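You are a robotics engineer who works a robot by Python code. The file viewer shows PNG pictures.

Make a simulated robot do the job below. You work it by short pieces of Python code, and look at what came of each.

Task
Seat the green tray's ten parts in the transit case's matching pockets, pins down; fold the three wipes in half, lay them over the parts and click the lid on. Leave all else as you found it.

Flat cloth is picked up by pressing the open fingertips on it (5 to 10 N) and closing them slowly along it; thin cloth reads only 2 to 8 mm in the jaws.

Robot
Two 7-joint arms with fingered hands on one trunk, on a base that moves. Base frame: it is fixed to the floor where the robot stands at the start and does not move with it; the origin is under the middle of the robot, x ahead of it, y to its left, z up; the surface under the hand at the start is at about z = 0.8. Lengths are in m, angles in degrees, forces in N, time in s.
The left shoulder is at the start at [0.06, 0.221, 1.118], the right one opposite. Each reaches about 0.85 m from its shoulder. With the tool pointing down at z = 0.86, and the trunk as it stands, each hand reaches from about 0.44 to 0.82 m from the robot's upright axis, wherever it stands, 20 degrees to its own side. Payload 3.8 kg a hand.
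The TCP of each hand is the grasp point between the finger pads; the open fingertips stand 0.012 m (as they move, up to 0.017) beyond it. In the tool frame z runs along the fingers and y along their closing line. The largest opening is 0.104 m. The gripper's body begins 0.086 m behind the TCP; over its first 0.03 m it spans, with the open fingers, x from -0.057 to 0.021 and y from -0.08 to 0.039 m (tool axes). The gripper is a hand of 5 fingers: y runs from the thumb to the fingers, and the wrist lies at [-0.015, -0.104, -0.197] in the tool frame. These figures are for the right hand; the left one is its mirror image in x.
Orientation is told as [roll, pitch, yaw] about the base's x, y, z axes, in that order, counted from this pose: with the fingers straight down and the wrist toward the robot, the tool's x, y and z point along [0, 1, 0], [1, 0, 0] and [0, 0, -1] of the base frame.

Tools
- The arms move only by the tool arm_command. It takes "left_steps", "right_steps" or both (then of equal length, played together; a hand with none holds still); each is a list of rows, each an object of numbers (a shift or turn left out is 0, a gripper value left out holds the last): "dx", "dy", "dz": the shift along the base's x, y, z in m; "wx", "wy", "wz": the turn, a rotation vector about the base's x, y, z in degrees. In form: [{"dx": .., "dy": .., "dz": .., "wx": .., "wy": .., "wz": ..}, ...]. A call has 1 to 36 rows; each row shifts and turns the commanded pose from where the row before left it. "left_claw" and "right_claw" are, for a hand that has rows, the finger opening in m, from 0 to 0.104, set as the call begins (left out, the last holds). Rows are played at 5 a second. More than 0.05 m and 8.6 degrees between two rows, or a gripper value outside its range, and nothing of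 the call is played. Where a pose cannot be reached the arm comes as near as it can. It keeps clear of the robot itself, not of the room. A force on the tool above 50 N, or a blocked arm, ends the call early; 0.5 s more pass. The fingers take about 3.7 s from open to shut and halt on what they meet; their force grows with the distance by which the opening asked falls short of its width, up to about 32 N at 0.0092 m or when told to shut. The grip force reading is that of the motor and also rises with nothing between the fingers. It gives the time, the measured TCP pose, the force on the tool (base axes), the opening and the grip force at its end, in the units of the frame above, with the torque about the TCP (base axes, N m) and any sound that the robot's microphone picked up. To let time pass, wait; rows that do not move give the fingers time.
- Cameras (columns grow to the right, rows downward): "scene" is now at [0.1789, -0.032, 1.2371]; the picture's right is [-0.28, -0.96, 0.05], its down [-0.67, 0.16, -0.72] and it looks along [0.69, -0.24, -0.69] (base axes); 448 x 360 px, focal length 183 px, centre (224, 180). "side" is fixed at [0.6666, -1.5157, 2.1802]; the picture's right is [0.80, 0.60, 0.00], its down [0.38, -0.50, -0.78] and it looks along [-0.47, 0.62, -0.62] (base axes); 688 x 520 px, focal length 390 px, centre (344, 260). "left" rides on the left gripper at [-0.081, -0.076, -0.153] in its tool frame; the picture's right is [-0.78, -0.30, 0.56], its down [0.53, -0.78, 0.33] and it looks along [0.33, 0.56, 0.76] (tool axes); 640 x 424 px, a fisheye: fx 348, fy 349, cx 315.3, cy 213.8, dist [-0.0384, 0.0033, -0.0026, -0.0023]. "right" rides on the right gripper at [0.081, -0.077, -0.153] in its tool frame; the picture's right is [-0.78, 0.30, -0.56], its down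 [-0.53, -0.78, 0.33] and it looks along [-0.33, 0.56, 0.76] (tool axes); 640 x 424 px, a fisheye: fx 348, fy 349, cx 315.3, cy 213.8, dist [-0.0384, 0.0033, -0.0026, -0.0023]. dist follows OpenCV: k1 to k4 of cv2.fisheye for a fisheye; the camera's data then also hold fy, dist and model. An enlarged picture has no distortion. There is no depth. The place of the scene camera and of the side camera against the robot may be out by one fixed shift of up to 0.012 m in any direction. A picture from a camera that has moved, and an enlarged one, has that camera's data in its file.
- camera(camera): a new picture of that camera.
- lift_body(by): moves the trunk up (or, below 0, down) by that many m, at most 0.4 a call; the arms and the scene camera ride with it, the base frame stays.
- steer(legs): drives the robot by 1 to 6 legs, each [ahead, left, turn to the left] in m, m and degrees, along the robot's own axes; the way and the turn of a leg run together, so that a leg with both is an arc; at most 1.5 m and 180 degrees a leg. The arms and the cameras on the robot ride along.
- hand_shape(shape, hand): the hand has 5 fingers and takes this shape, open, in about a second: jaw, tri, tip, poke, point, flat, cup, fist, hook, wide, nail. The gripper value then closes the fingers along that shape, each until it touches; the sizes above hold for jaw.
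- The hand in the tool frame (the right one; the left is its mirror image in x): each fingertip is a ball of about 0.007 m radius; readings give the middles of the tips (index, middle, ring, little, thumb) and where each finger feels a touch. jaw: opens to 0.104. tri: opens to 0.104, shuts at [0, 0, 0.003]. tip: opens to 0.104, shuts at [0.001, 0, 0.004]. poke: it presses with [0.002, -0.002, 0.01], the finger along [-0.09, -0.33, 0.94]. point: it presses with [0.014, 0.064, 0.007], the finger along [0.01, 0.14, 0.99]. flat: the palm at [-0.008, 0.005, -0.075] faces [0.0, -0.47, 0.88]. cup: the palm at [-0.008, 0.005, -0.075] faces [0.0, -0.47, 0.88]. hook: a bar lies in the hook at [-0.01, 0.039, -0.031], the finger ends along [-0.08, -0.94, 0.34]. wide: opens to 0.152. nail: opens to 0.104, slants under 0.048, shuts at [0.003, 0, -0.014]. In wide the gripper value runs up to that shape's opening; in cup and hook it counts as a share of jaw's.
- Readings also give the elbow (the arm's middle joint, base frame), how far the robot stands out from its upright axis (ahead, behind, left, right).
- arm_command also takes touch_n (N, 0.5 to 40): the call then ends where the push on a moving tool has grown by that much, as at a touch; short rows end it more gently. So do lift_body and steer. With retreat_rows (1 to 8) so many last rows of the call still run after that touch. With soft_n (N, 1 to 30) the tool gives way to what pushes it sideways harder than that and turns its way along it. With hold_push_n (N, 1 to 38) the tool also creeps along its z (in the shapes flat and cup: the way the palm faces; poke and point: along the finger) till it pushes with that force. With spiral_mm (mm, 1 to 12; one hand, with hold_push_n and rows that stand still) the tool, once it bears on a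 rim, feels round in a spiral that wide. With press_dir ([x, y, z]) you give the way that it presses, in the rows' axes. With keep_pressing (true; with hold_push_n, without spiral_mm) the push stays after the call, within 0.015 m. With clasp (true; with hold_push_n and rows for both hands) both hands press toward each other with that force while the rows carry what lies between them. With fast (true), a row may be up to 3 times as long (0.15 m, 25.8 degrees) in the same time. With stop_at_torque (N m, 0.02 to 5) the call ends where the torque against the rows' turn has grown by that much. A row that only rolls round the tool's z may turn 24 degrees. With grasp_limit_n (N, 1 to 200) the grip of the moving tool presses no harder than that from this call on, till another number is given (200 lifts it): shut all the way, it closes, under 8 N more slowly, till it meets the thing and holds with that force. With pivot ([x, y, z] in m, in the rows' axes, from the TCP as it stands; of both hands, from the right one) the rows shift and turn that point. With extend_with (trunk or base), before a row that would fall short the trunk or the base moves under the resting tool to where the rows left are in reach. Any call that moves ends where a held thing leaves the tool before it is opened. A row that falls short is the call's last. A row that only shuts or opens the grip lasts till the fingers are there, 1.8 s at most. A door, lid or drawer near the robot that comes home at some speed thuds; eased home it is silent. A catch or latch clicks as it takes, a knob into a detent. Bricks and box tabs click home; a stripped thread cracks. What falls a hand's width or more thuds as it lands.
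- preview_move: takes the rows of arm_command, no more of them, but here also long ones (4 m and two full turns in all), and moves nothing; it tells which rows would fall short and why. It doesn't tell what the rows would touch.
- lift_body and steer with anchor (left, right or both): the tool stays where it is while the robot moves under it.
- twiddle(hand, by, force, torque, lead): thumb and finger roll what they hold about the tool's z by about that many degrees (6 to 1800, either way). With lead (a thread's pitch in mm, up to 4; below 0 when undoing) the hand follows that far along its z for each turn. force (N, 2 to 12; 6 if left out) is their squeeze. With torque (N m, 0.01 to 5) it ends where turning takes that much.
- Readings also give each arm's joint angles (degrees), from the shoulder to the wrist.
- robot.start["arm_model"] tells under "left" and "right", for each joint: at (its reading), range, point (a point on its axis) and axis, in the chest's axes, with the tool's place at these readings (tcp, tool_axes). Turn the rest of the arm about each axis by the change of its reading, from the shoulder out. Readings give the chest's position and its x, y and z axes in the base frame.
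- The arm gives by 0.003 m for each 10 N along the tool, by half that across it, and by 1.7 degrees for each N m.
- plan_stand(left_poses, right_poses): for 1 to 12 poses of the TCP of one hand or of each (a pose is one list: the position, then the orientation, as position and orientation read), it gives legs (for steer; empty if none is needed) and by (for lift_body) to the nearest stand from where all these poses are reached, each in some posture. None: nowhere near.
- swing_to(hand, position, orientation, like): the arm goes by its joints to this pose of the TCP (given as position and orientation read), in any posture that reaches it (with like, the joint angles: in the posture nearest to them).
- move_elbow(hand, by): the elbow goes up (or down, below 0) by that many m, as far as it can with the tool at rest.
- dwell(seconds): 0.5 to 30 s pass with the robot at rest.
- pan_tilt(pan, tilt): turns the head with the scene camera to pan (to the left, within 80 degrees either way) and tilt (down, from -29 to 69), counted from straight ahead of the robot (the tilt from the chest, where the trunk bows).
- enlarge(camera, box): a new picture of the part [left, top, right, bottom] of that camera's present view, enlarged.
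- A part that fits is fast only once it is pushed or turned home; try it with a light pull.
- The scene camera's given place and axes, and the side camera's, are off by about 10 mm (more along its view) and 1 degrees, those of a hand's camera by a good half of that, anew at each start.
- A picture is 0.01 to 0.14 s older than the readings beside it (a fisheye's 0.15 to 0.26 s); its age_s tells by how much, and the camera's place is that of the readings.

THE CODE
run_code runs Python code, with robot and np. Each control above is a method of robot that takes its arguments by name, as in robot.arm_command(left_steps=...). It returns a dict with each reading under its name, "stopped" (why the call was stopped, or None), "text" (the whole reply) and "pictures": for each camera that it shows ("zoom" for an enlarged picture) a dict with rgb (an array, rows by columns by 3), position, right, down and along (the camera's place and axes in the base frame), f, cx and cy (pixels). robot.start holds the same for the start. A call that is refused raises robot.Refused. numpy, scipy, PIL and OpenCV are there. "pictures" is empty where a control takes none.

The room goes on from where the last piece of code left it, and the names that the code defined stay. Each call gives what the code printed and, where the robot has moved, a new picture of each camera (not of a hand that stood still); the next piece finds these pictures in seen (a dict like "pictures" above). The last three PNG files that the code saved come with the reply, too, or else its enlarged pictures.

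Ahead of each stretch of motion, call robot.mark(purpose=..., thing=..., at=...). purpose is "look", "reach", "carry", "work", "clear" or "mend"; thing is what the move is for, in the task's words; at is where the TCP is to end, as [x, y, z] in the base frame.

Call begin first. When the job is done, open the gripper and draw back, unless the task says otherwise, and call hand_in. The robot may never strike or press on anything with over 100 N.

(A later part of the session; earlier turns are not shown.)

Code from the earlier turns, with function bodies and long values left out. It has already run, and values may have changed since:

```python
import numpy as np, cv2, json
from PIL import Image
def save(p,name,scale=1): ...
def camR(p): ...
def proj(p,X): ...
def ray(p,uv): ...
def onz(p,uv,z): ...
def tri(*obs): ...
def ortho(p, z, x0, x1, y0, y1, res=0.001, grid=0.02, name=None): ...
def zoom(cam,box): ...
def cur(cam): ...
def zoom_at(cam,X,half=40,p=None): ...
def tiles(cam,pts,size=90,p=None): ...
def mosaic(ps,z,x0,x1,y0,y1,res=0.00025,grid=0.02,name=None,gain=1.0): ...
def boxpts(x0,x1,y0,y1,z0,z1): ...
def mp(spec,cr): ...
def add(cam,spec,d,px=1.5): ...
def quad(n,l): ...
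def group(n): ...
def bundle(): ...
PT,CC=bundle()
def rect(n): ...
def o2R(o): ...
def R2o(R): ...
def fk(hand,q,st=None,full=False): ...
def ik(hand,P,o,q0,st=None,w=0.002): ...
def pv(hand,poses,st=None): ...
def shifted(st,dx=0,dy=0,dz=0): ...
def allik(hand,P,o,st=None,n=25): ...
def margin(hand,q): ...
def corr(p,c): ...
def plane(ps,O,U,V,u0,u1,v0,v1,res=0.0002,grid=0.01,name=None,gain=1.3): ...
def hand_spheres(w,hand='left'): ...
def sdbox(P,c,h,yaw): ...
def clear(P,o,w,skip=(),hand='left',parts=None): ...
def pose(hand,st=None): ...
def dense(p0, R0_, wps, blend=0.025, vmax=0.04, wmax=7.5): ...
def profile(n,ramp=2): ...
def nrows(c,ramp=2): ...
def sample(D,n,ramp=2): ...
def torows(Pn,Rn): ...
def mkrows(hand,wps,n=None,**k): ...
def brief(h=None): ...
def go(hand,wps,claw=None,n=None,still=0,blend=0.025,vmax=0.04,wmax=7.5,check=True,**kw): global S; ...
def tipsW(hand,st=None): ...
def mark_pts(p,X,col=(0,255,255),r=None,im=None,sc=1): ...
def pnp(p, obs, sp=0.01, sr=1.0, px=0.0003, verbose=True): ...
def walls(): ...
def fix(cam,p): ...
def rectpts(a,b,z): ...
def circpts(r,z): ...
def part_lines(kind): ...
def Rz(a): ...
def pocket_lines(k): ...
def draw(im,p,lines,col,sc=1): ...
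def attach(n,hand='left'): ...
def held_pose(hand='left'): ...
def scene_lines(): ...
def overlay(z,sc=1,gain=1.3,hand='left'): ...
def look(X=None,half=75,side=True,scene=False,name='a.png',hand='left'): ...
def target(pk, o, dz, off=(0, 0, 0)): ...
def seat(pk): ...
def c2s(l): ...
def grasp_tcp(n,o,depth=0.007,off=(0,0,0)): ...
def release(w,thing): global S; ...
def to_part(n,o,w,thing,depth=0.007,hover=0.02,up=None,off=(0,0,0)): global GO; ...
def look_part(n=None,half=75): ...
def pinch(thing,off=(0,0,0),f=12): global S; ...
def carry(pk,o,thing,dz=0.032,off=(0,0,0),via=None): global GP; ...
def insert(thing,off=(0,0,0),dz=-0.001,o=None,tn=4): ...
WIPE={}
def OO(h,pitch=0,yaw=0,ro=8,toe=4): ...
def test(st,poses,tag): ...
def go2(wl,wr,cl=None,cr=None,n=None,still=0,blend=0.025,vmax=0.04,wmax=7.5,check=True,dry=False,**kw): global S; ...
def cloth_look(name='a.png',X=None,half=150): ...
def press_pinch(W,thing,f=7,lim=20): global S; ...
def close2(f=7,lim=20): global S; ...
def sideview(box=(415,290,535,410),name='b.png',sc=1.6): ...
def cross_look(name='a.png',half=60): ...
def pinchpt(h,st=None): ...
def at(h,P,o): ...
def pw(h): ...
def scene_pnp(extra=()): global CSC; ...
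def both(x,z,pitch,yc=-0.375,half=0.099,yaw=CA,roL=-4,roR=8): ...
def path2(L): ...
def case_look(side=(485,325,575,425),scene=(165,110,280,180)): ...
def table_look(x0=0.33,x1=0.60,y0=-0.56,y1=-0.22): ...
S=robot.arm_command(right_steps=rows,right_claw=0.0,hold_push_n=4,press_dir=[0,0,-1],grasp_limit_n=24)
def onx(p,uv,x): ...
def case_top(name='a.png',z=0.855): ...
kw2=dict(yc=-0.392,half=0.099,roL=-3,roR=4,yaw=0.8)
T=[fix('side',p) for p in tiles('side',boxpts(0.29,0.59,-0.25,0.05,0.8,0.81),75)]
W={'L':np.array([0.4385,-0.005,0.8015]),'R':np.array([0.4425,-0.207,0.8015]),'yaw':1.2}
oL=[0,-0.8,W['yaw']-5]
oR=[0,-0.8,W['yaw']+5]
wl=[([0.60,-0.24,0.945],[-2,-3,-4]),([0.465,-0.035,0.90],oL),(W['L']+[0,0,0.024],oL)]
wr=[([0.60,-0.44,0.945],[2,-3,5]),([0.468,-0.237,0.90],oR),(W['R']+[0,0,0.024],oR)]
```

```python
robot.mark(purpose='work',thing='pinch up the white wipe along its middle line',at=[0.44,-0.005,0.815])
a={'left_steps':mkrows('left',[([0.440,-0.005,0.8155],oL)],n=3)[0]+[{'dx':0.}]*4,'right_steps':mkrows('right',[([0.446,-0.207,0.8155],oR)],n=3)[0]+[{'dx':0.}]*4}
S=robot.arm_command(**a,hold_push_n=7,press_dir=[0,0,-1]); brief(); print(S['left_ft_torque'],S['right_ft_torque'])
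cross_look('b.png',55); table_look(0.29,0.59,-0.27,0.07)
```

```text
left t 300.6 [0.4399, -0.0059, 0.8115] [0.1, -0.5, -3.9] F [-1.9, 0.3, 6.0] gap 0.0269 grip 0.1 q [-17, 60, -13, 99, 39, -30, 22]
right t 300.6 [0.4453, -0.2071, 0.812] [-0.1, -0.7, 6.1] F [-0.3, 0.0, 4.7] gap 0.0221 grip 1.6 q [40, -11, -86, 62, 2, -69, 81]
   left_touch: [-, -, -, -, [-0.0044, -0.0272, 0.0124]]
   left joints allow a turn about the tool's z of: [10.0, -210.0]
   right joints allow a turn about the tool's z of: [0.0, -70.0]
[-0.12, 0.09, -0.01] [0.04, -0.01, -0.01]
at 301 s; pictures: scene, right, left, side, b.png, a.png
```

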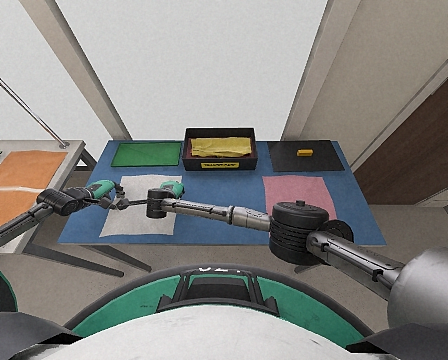

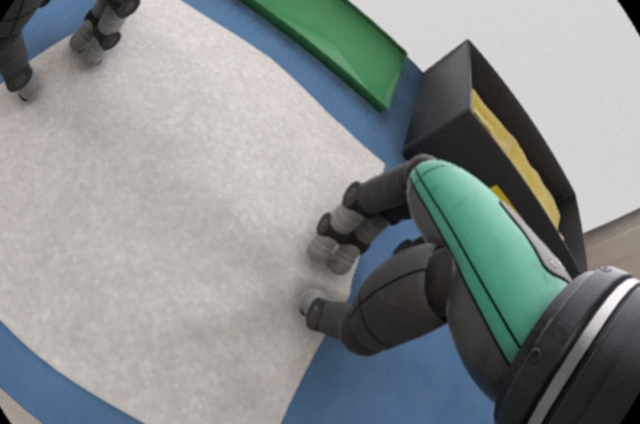

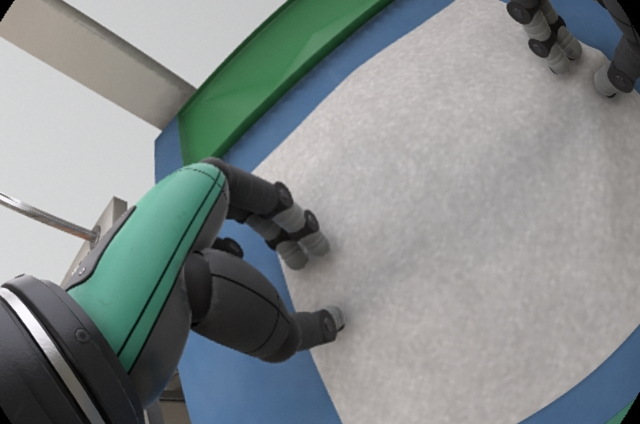

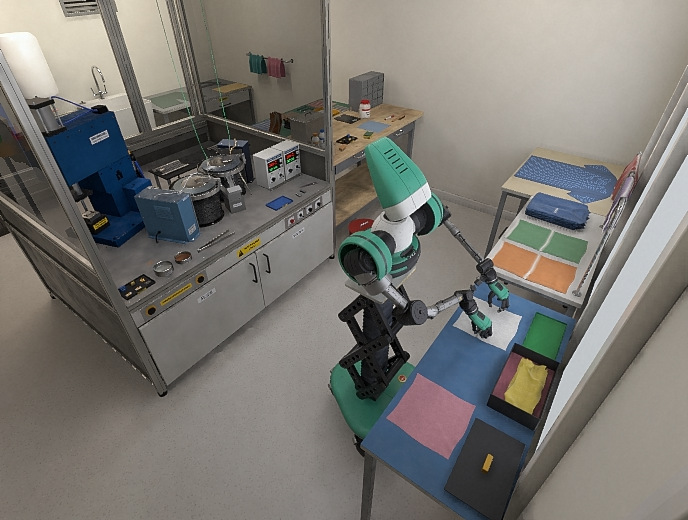

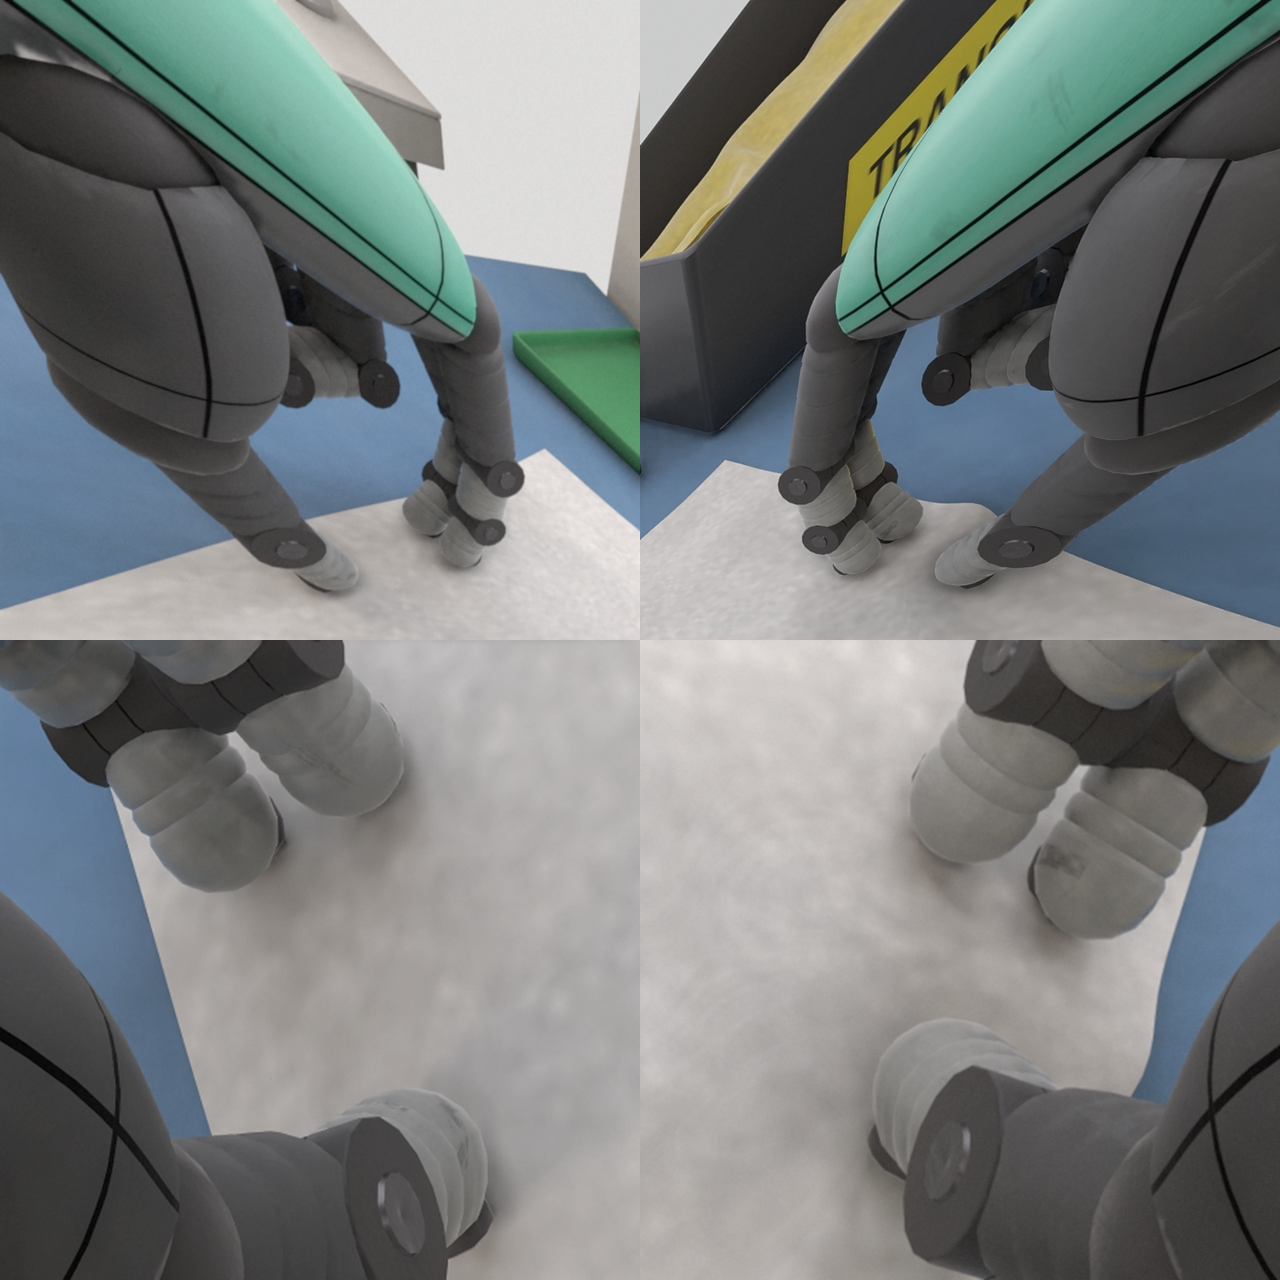

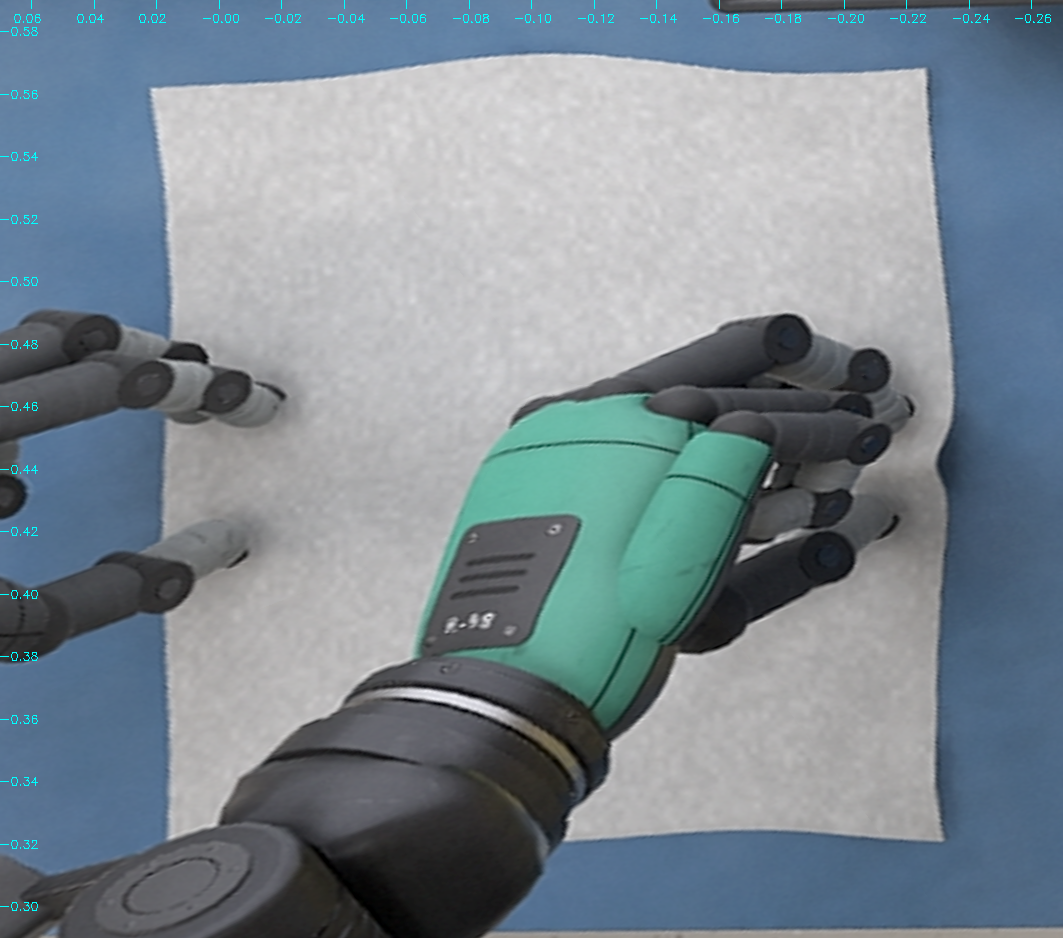

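```python
S=robot.arm_command(left_steps=[{'wy':1.0}]+[{'dx':0.}]*8,right_steps=[{'dx':0.}]*9,left_claw=0.0,right_claw=0.0,hold_push_n=7,press_dir=[0,0,-1],grasp_limit_n=24); brief(); print(S['left_ft_torque'],S['right_ft_torque'],S['left_fingertips'],S['right_fingertips'])
cross_look('b.png',55); table_look(0.29,0.59,-0.27,0.07)
```

```text
left t 302.9 [0.4385, -0.0058, 0.8113] [0.0, 0.4, -3.9] F [-6.0, -0.1, 8.9] gap 0.0 grip 23.9 q [-16, 60, -14, 99, 40, -31, 22]
right t 302.9 [0.4444, -0.206, 0.812] [0.0, -0.9, 6.2] F [0.1, 1.8, 5.3] gap 0.0014 grip 24.4 q [40, -11, -86, 61, 1, -69, 81]
   left_touch: [-, -, -, -, [-0.0039, -0.0135, 0.0099]]
   left joints allow a turn about the tool's z of: [10.0, -210.0]
   right joints allow a turn about the tool's z of: [0.0, -70.0]
[-0.1, 0.14, -0.01] [0.03, -0.01, -0.01] [[-0.0084, -0.0008, 0.003], [0.0093, -0.0005, 0.0018], [0.0242, -0.007, -0.0554], [0.0358, -0.0077, -0.0616], [-0.0015, -0.0114, 0.0034]] [[0.0079, 0.004, 0.0022], [-0.0118, 0.0028, 0.0008], [-0.024, -0.0037, -0.0649], [-0.0373, -0.0043, -0.0702], [-0.0013, 0.0015, -0.0015]]
at 304 s; pictures: scene, right, left, side, b.png, a.png
```

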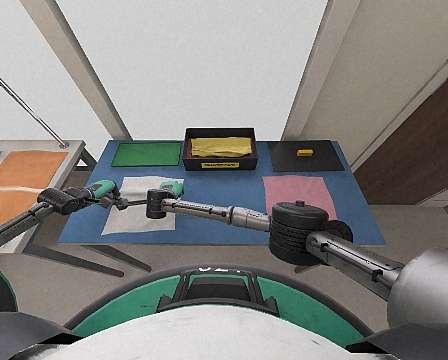

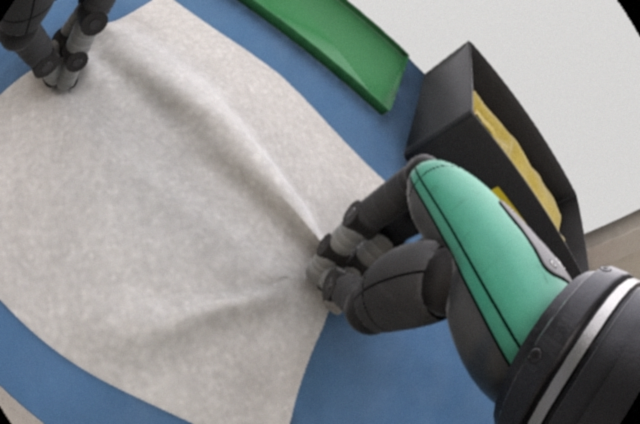

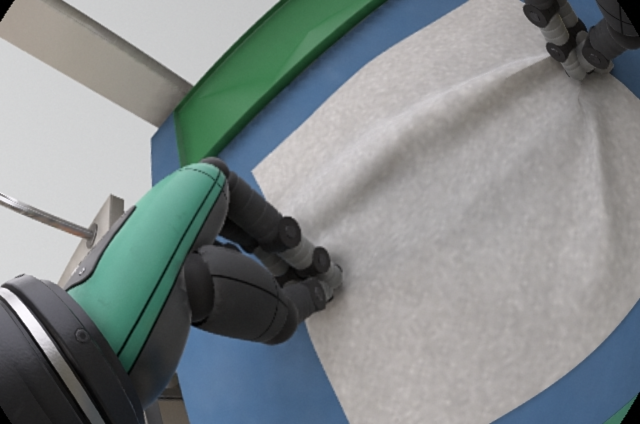

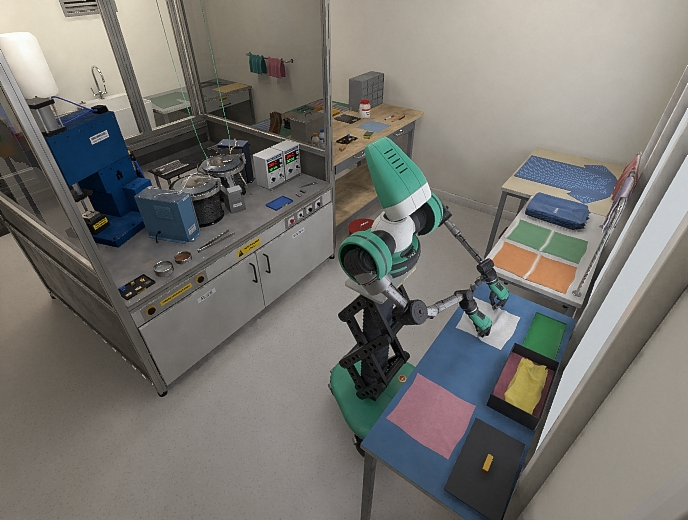

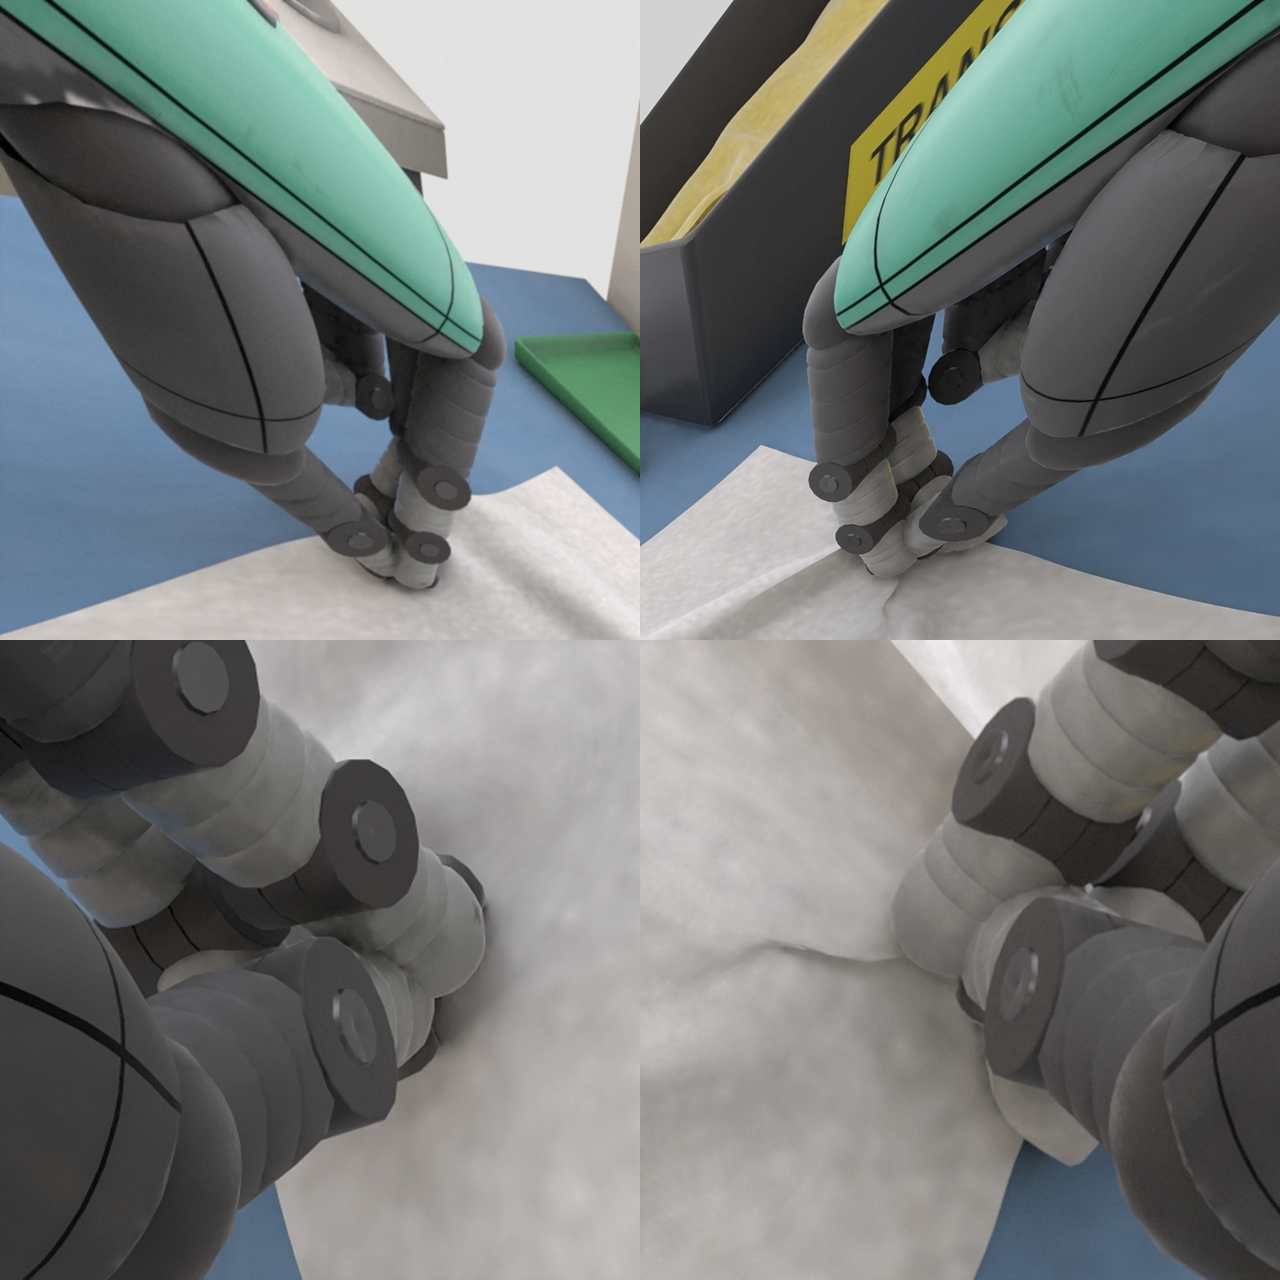

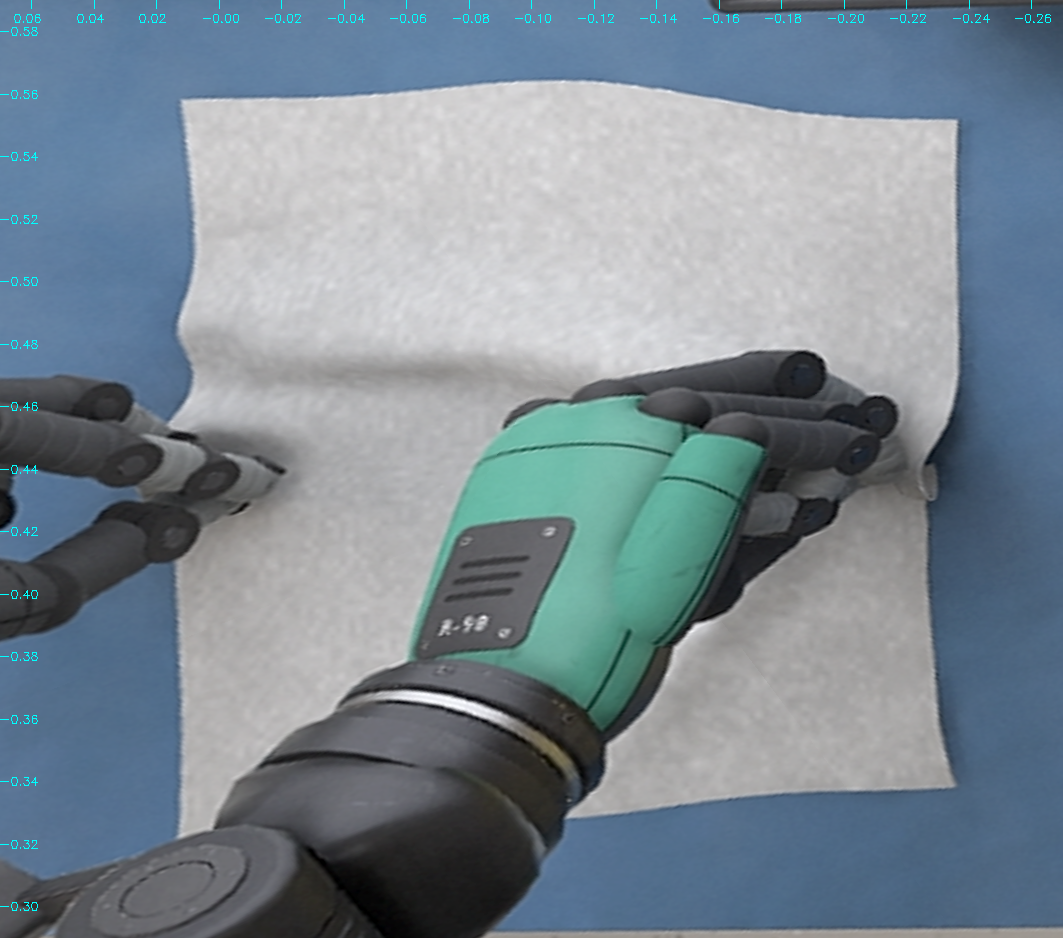

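```python
def gam(a,g=1.0): return (255*(a/255.)**(1/g)).astype(np.uint8)
P=pose('right')[0]
ims=[zoom_at('left',P+[0,0,-0.005],30)['rgb'],zoom_at('right',P+[-0.005,-0.008,-0.005],45)['rgb']]
Image.fromarray(np.hstack(ims)).save('a.png')
z=zoom_at('side',P,12); save(z,'b.png',1.6)
z=zoom_at('scene',P,22); save(z,'c.png',2.4)
```

```text
at 304 s; pictures: a.png, b.png, c.png
```

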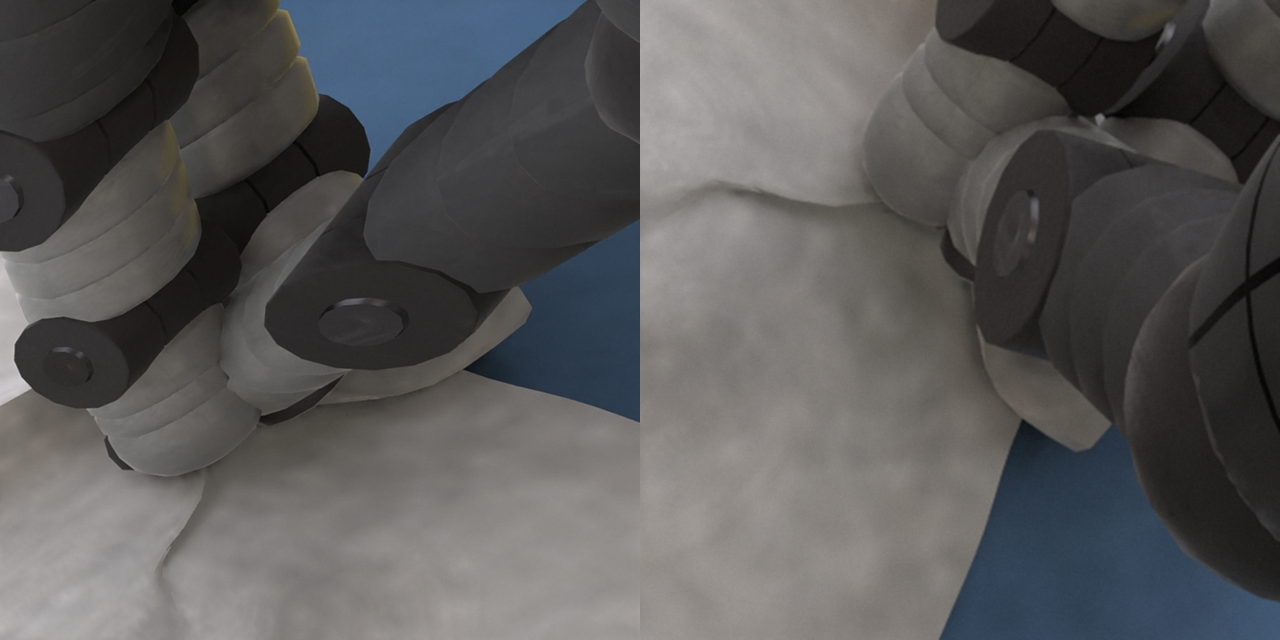

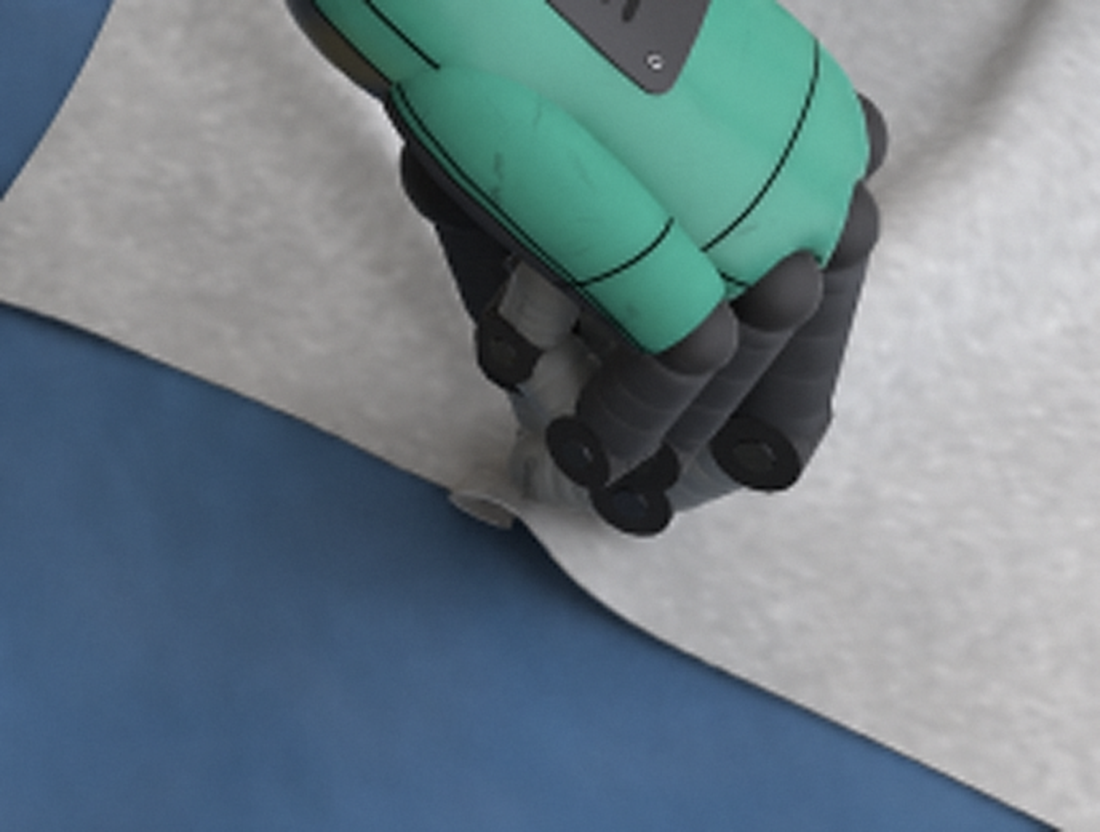

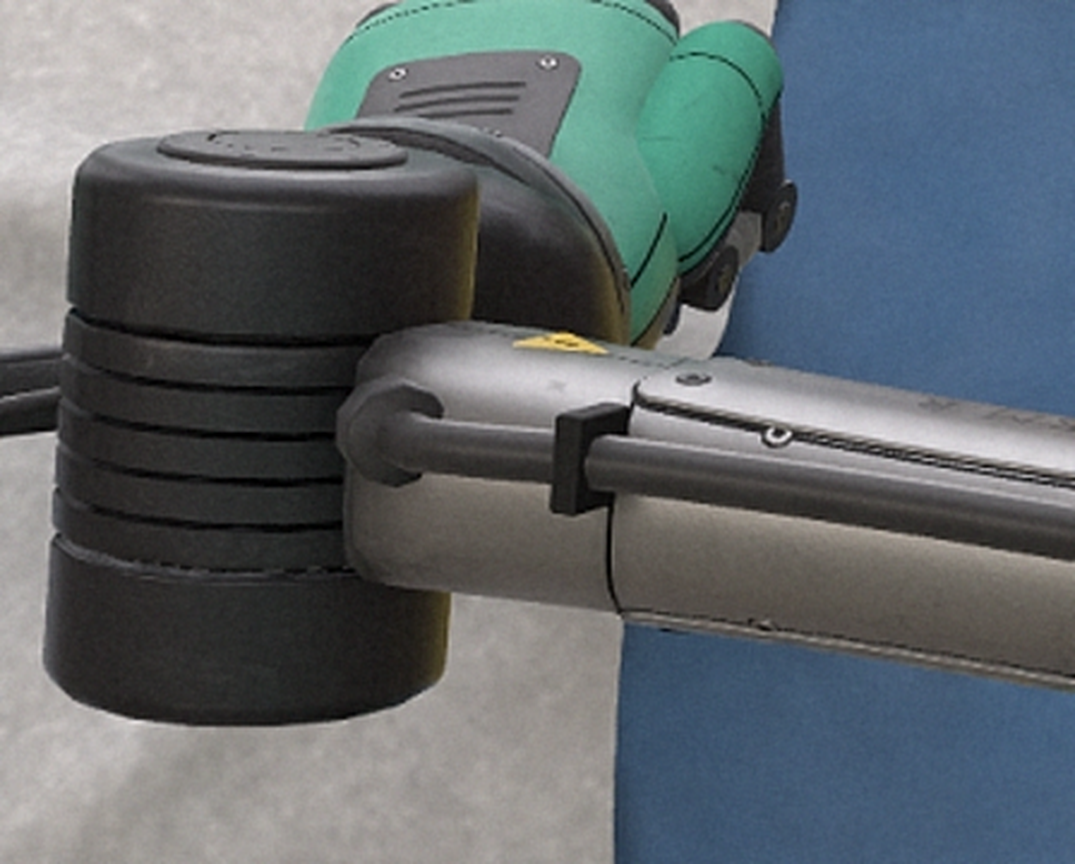

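```python
robot.mark(purpose='mend',thing='white wipe: the pinch slid, grip anew',at=[0.445,-0.005,0.824])
oL=[0,2.5,-3.8]
a={'left_steps':mkrows('left',[([0.4385,-0.0058,0.819],[0,1.5,-3.8]),([0.443,-0.006,0.824],oL)],n=3)[0],'right_steps':mkrows('right',[([0.4444,-0.206,0.826],[0,-0.8,6.2])],n=3)[0]}
S=robot.arm_command(**a); brief(); print(S['left_fingertips'],S['right_fingertips'])
cross_look('b.png',55); table_look(0.29,0.59,-0.27,0.07)
```

```text
left t 305.1 [0.4407, -0.0056, 0.8098] [0.0, 0.8, -4.0] F [-0.3, 0.6, 0.8] gap 0.0 grip 24.5 q [-15, 60, -14, 98, 40, -31, 21]
right t 305.1 [0.4446, -0.2066, 0.8131] [-0.1, -0.8, 6.2] F [-0.5, -0.1, 1.6] gap 0.0 grip 24.4 q [40, -11, -86, 62, 1, -69, 81]
STOPPED stopped in row 1 (right hand): the held thing left the tool; the commanded pose is now the measured one
   left joints allow a turn about the tool's z of: [10.0, -210.0]
   right joints allow a turn about the tool's z of: [0.0, -70.0]
   stopped in row 1 (right hand): the held thing left the tool; the commanded pose is now the measured one
[[-0.0088, -0.0009, 0.0031], [0.0106, -0.0065, 0.0004], [0.0245, -0.0036, -0.0654], [0.0369, -0.0047, -0.0714], [-0.0015, -0.0042, 0.001]] [[0.004, 0.007, 0.004], [-0.0076, 0.0022, 0.0016], [-0.024, -0.0037, -0.0649], [-0.0373, -0.0043, -0.0702], [0.0003, 0.0009, -0.0014]]
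at 305 s; pictures: scene, side, b.png, a.png
```

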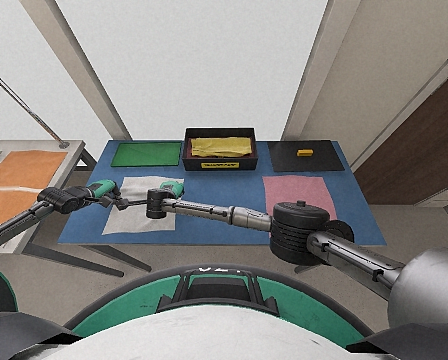

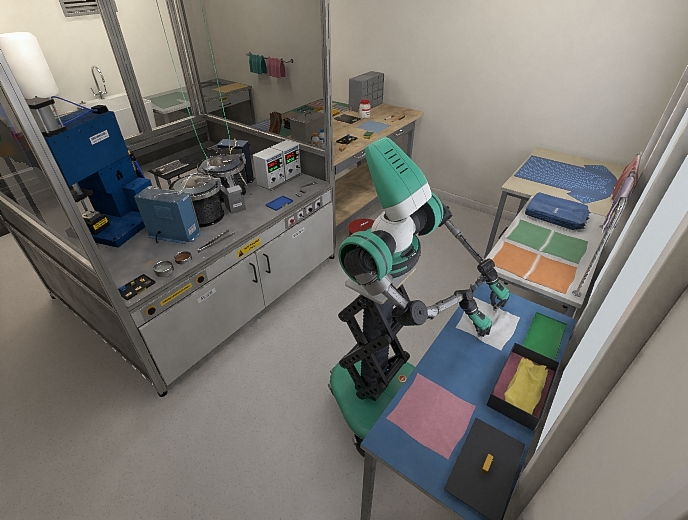

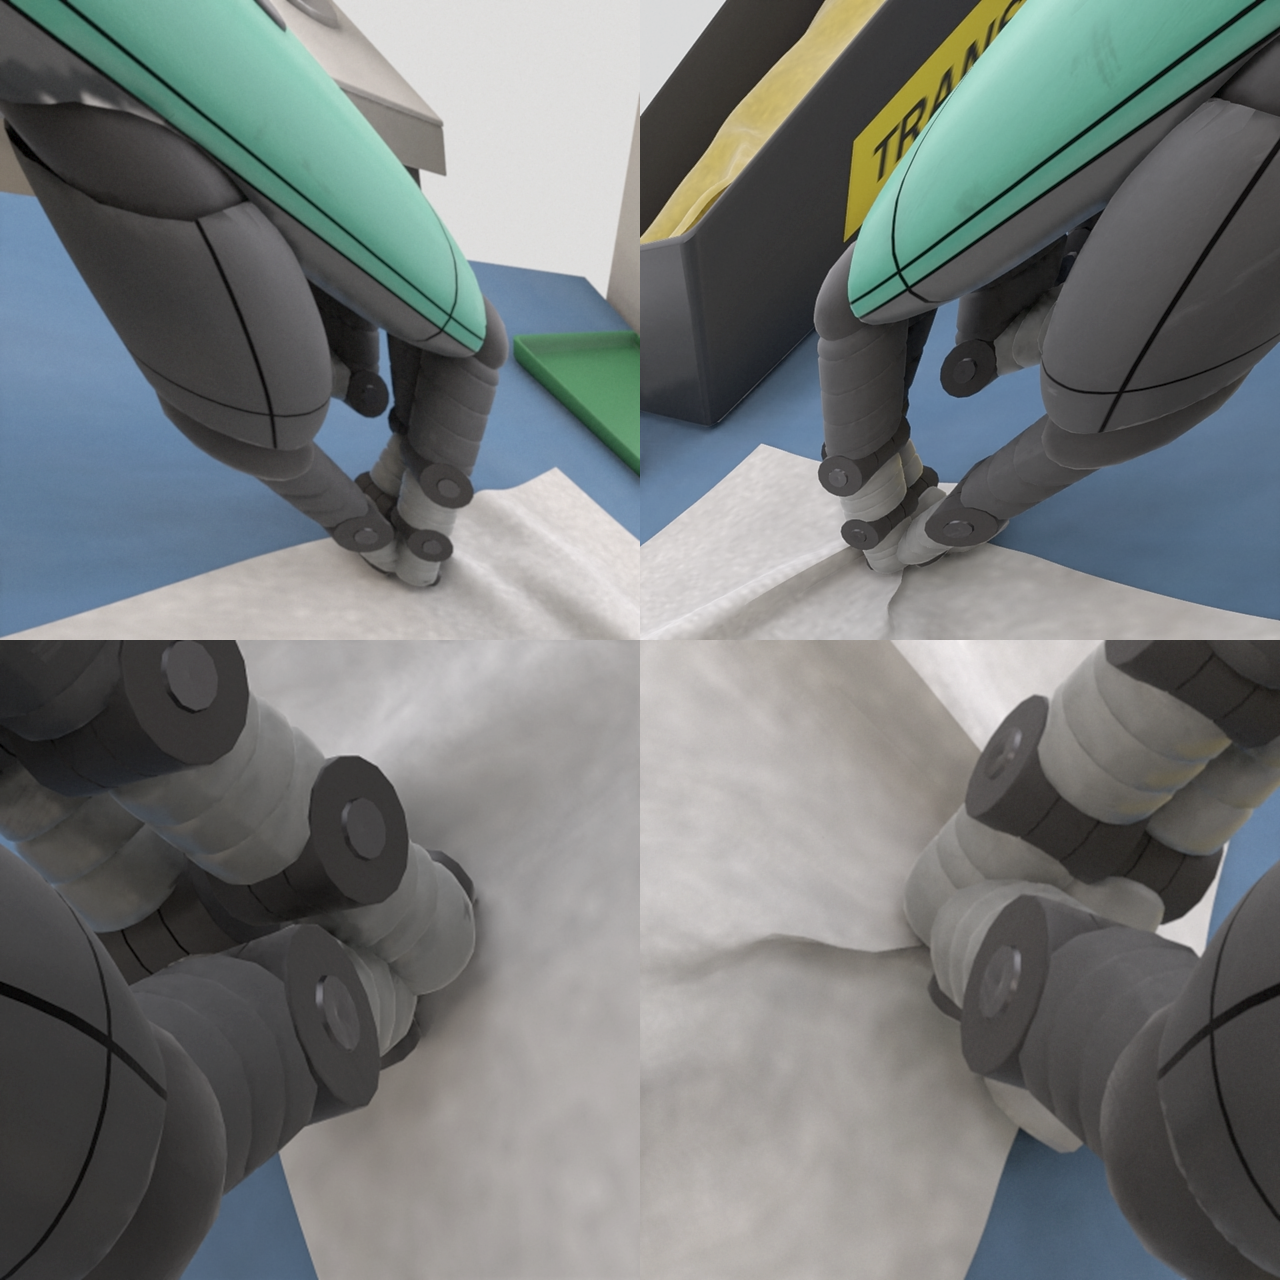

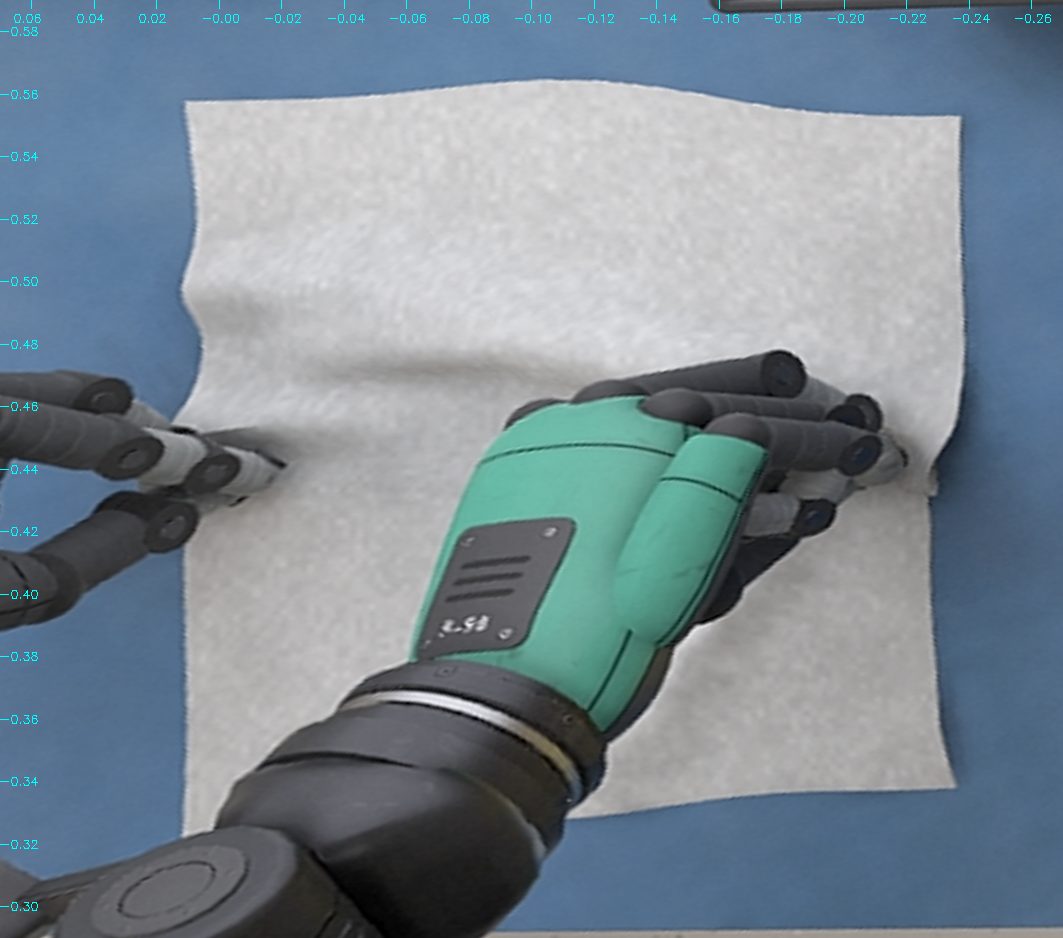

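```python
a={'left_steps':mkrows('left',[([0.441,-0.0058,0.822],[0,1.5,-3.8]),([0.445,-0.007,0.832],oL)],n=4)[0]+[{'dx':0.}]*3,'right_steps':mkrows('right',[([0.4444,-0.207,0.833],[0,-0.5,6.2])],n=4)[0]+[{'dx':0.}]*3}
S=robot.arm_command(**a,left_claw=0.042,right_claw=0.042); brief(); print(S['left_fingertips'],S['right_fingertips'])
cross_look('b.png',60); table_look(0.29,0.59,-0.27,0.07)
```

```text
left t 306.5 [0.4457, -0.007, 0.832] [-0.1, 2.5, -4.0] F [-0.2, 0.6, -0.2] gap 0.0417 grip 0.0 q [-14, 63, -14, 101, 43, -36, 22]
right t 306.5 [0.4451, -0.2066, 0.8323] [0.0, -0.3, 6.2] F [0.0, -0.1, 0.1] gap 0.0414 grip 0.0 q [41, -10, -85, 66, 3, -72, 79]
   left joints allow a turn about the tool's z of: [10.0, -210.0]
   right joints allow a turn about the tool's z of: [10.0, -110.0]
[[-0.0087, 0.0284, 0.0039], [0.0091, 0.0279, 0.0041], [0.0257, -0.0067, -0.0554], [0.0354, -0.0084, -0.0618], [0.0001, -0.0293, 0.0032]] [[0.0089, 0.0282, 0.0042], [-0.0086, 0.0281, 0.0043], [-0.0249, -0.0067, -0.056], [-0.0371, -0.0082, -0.0617], [0.0004, -0.0289, 0.0032]]
at 307 s; pictures: scene, right, left, side, b.png, a.png
```

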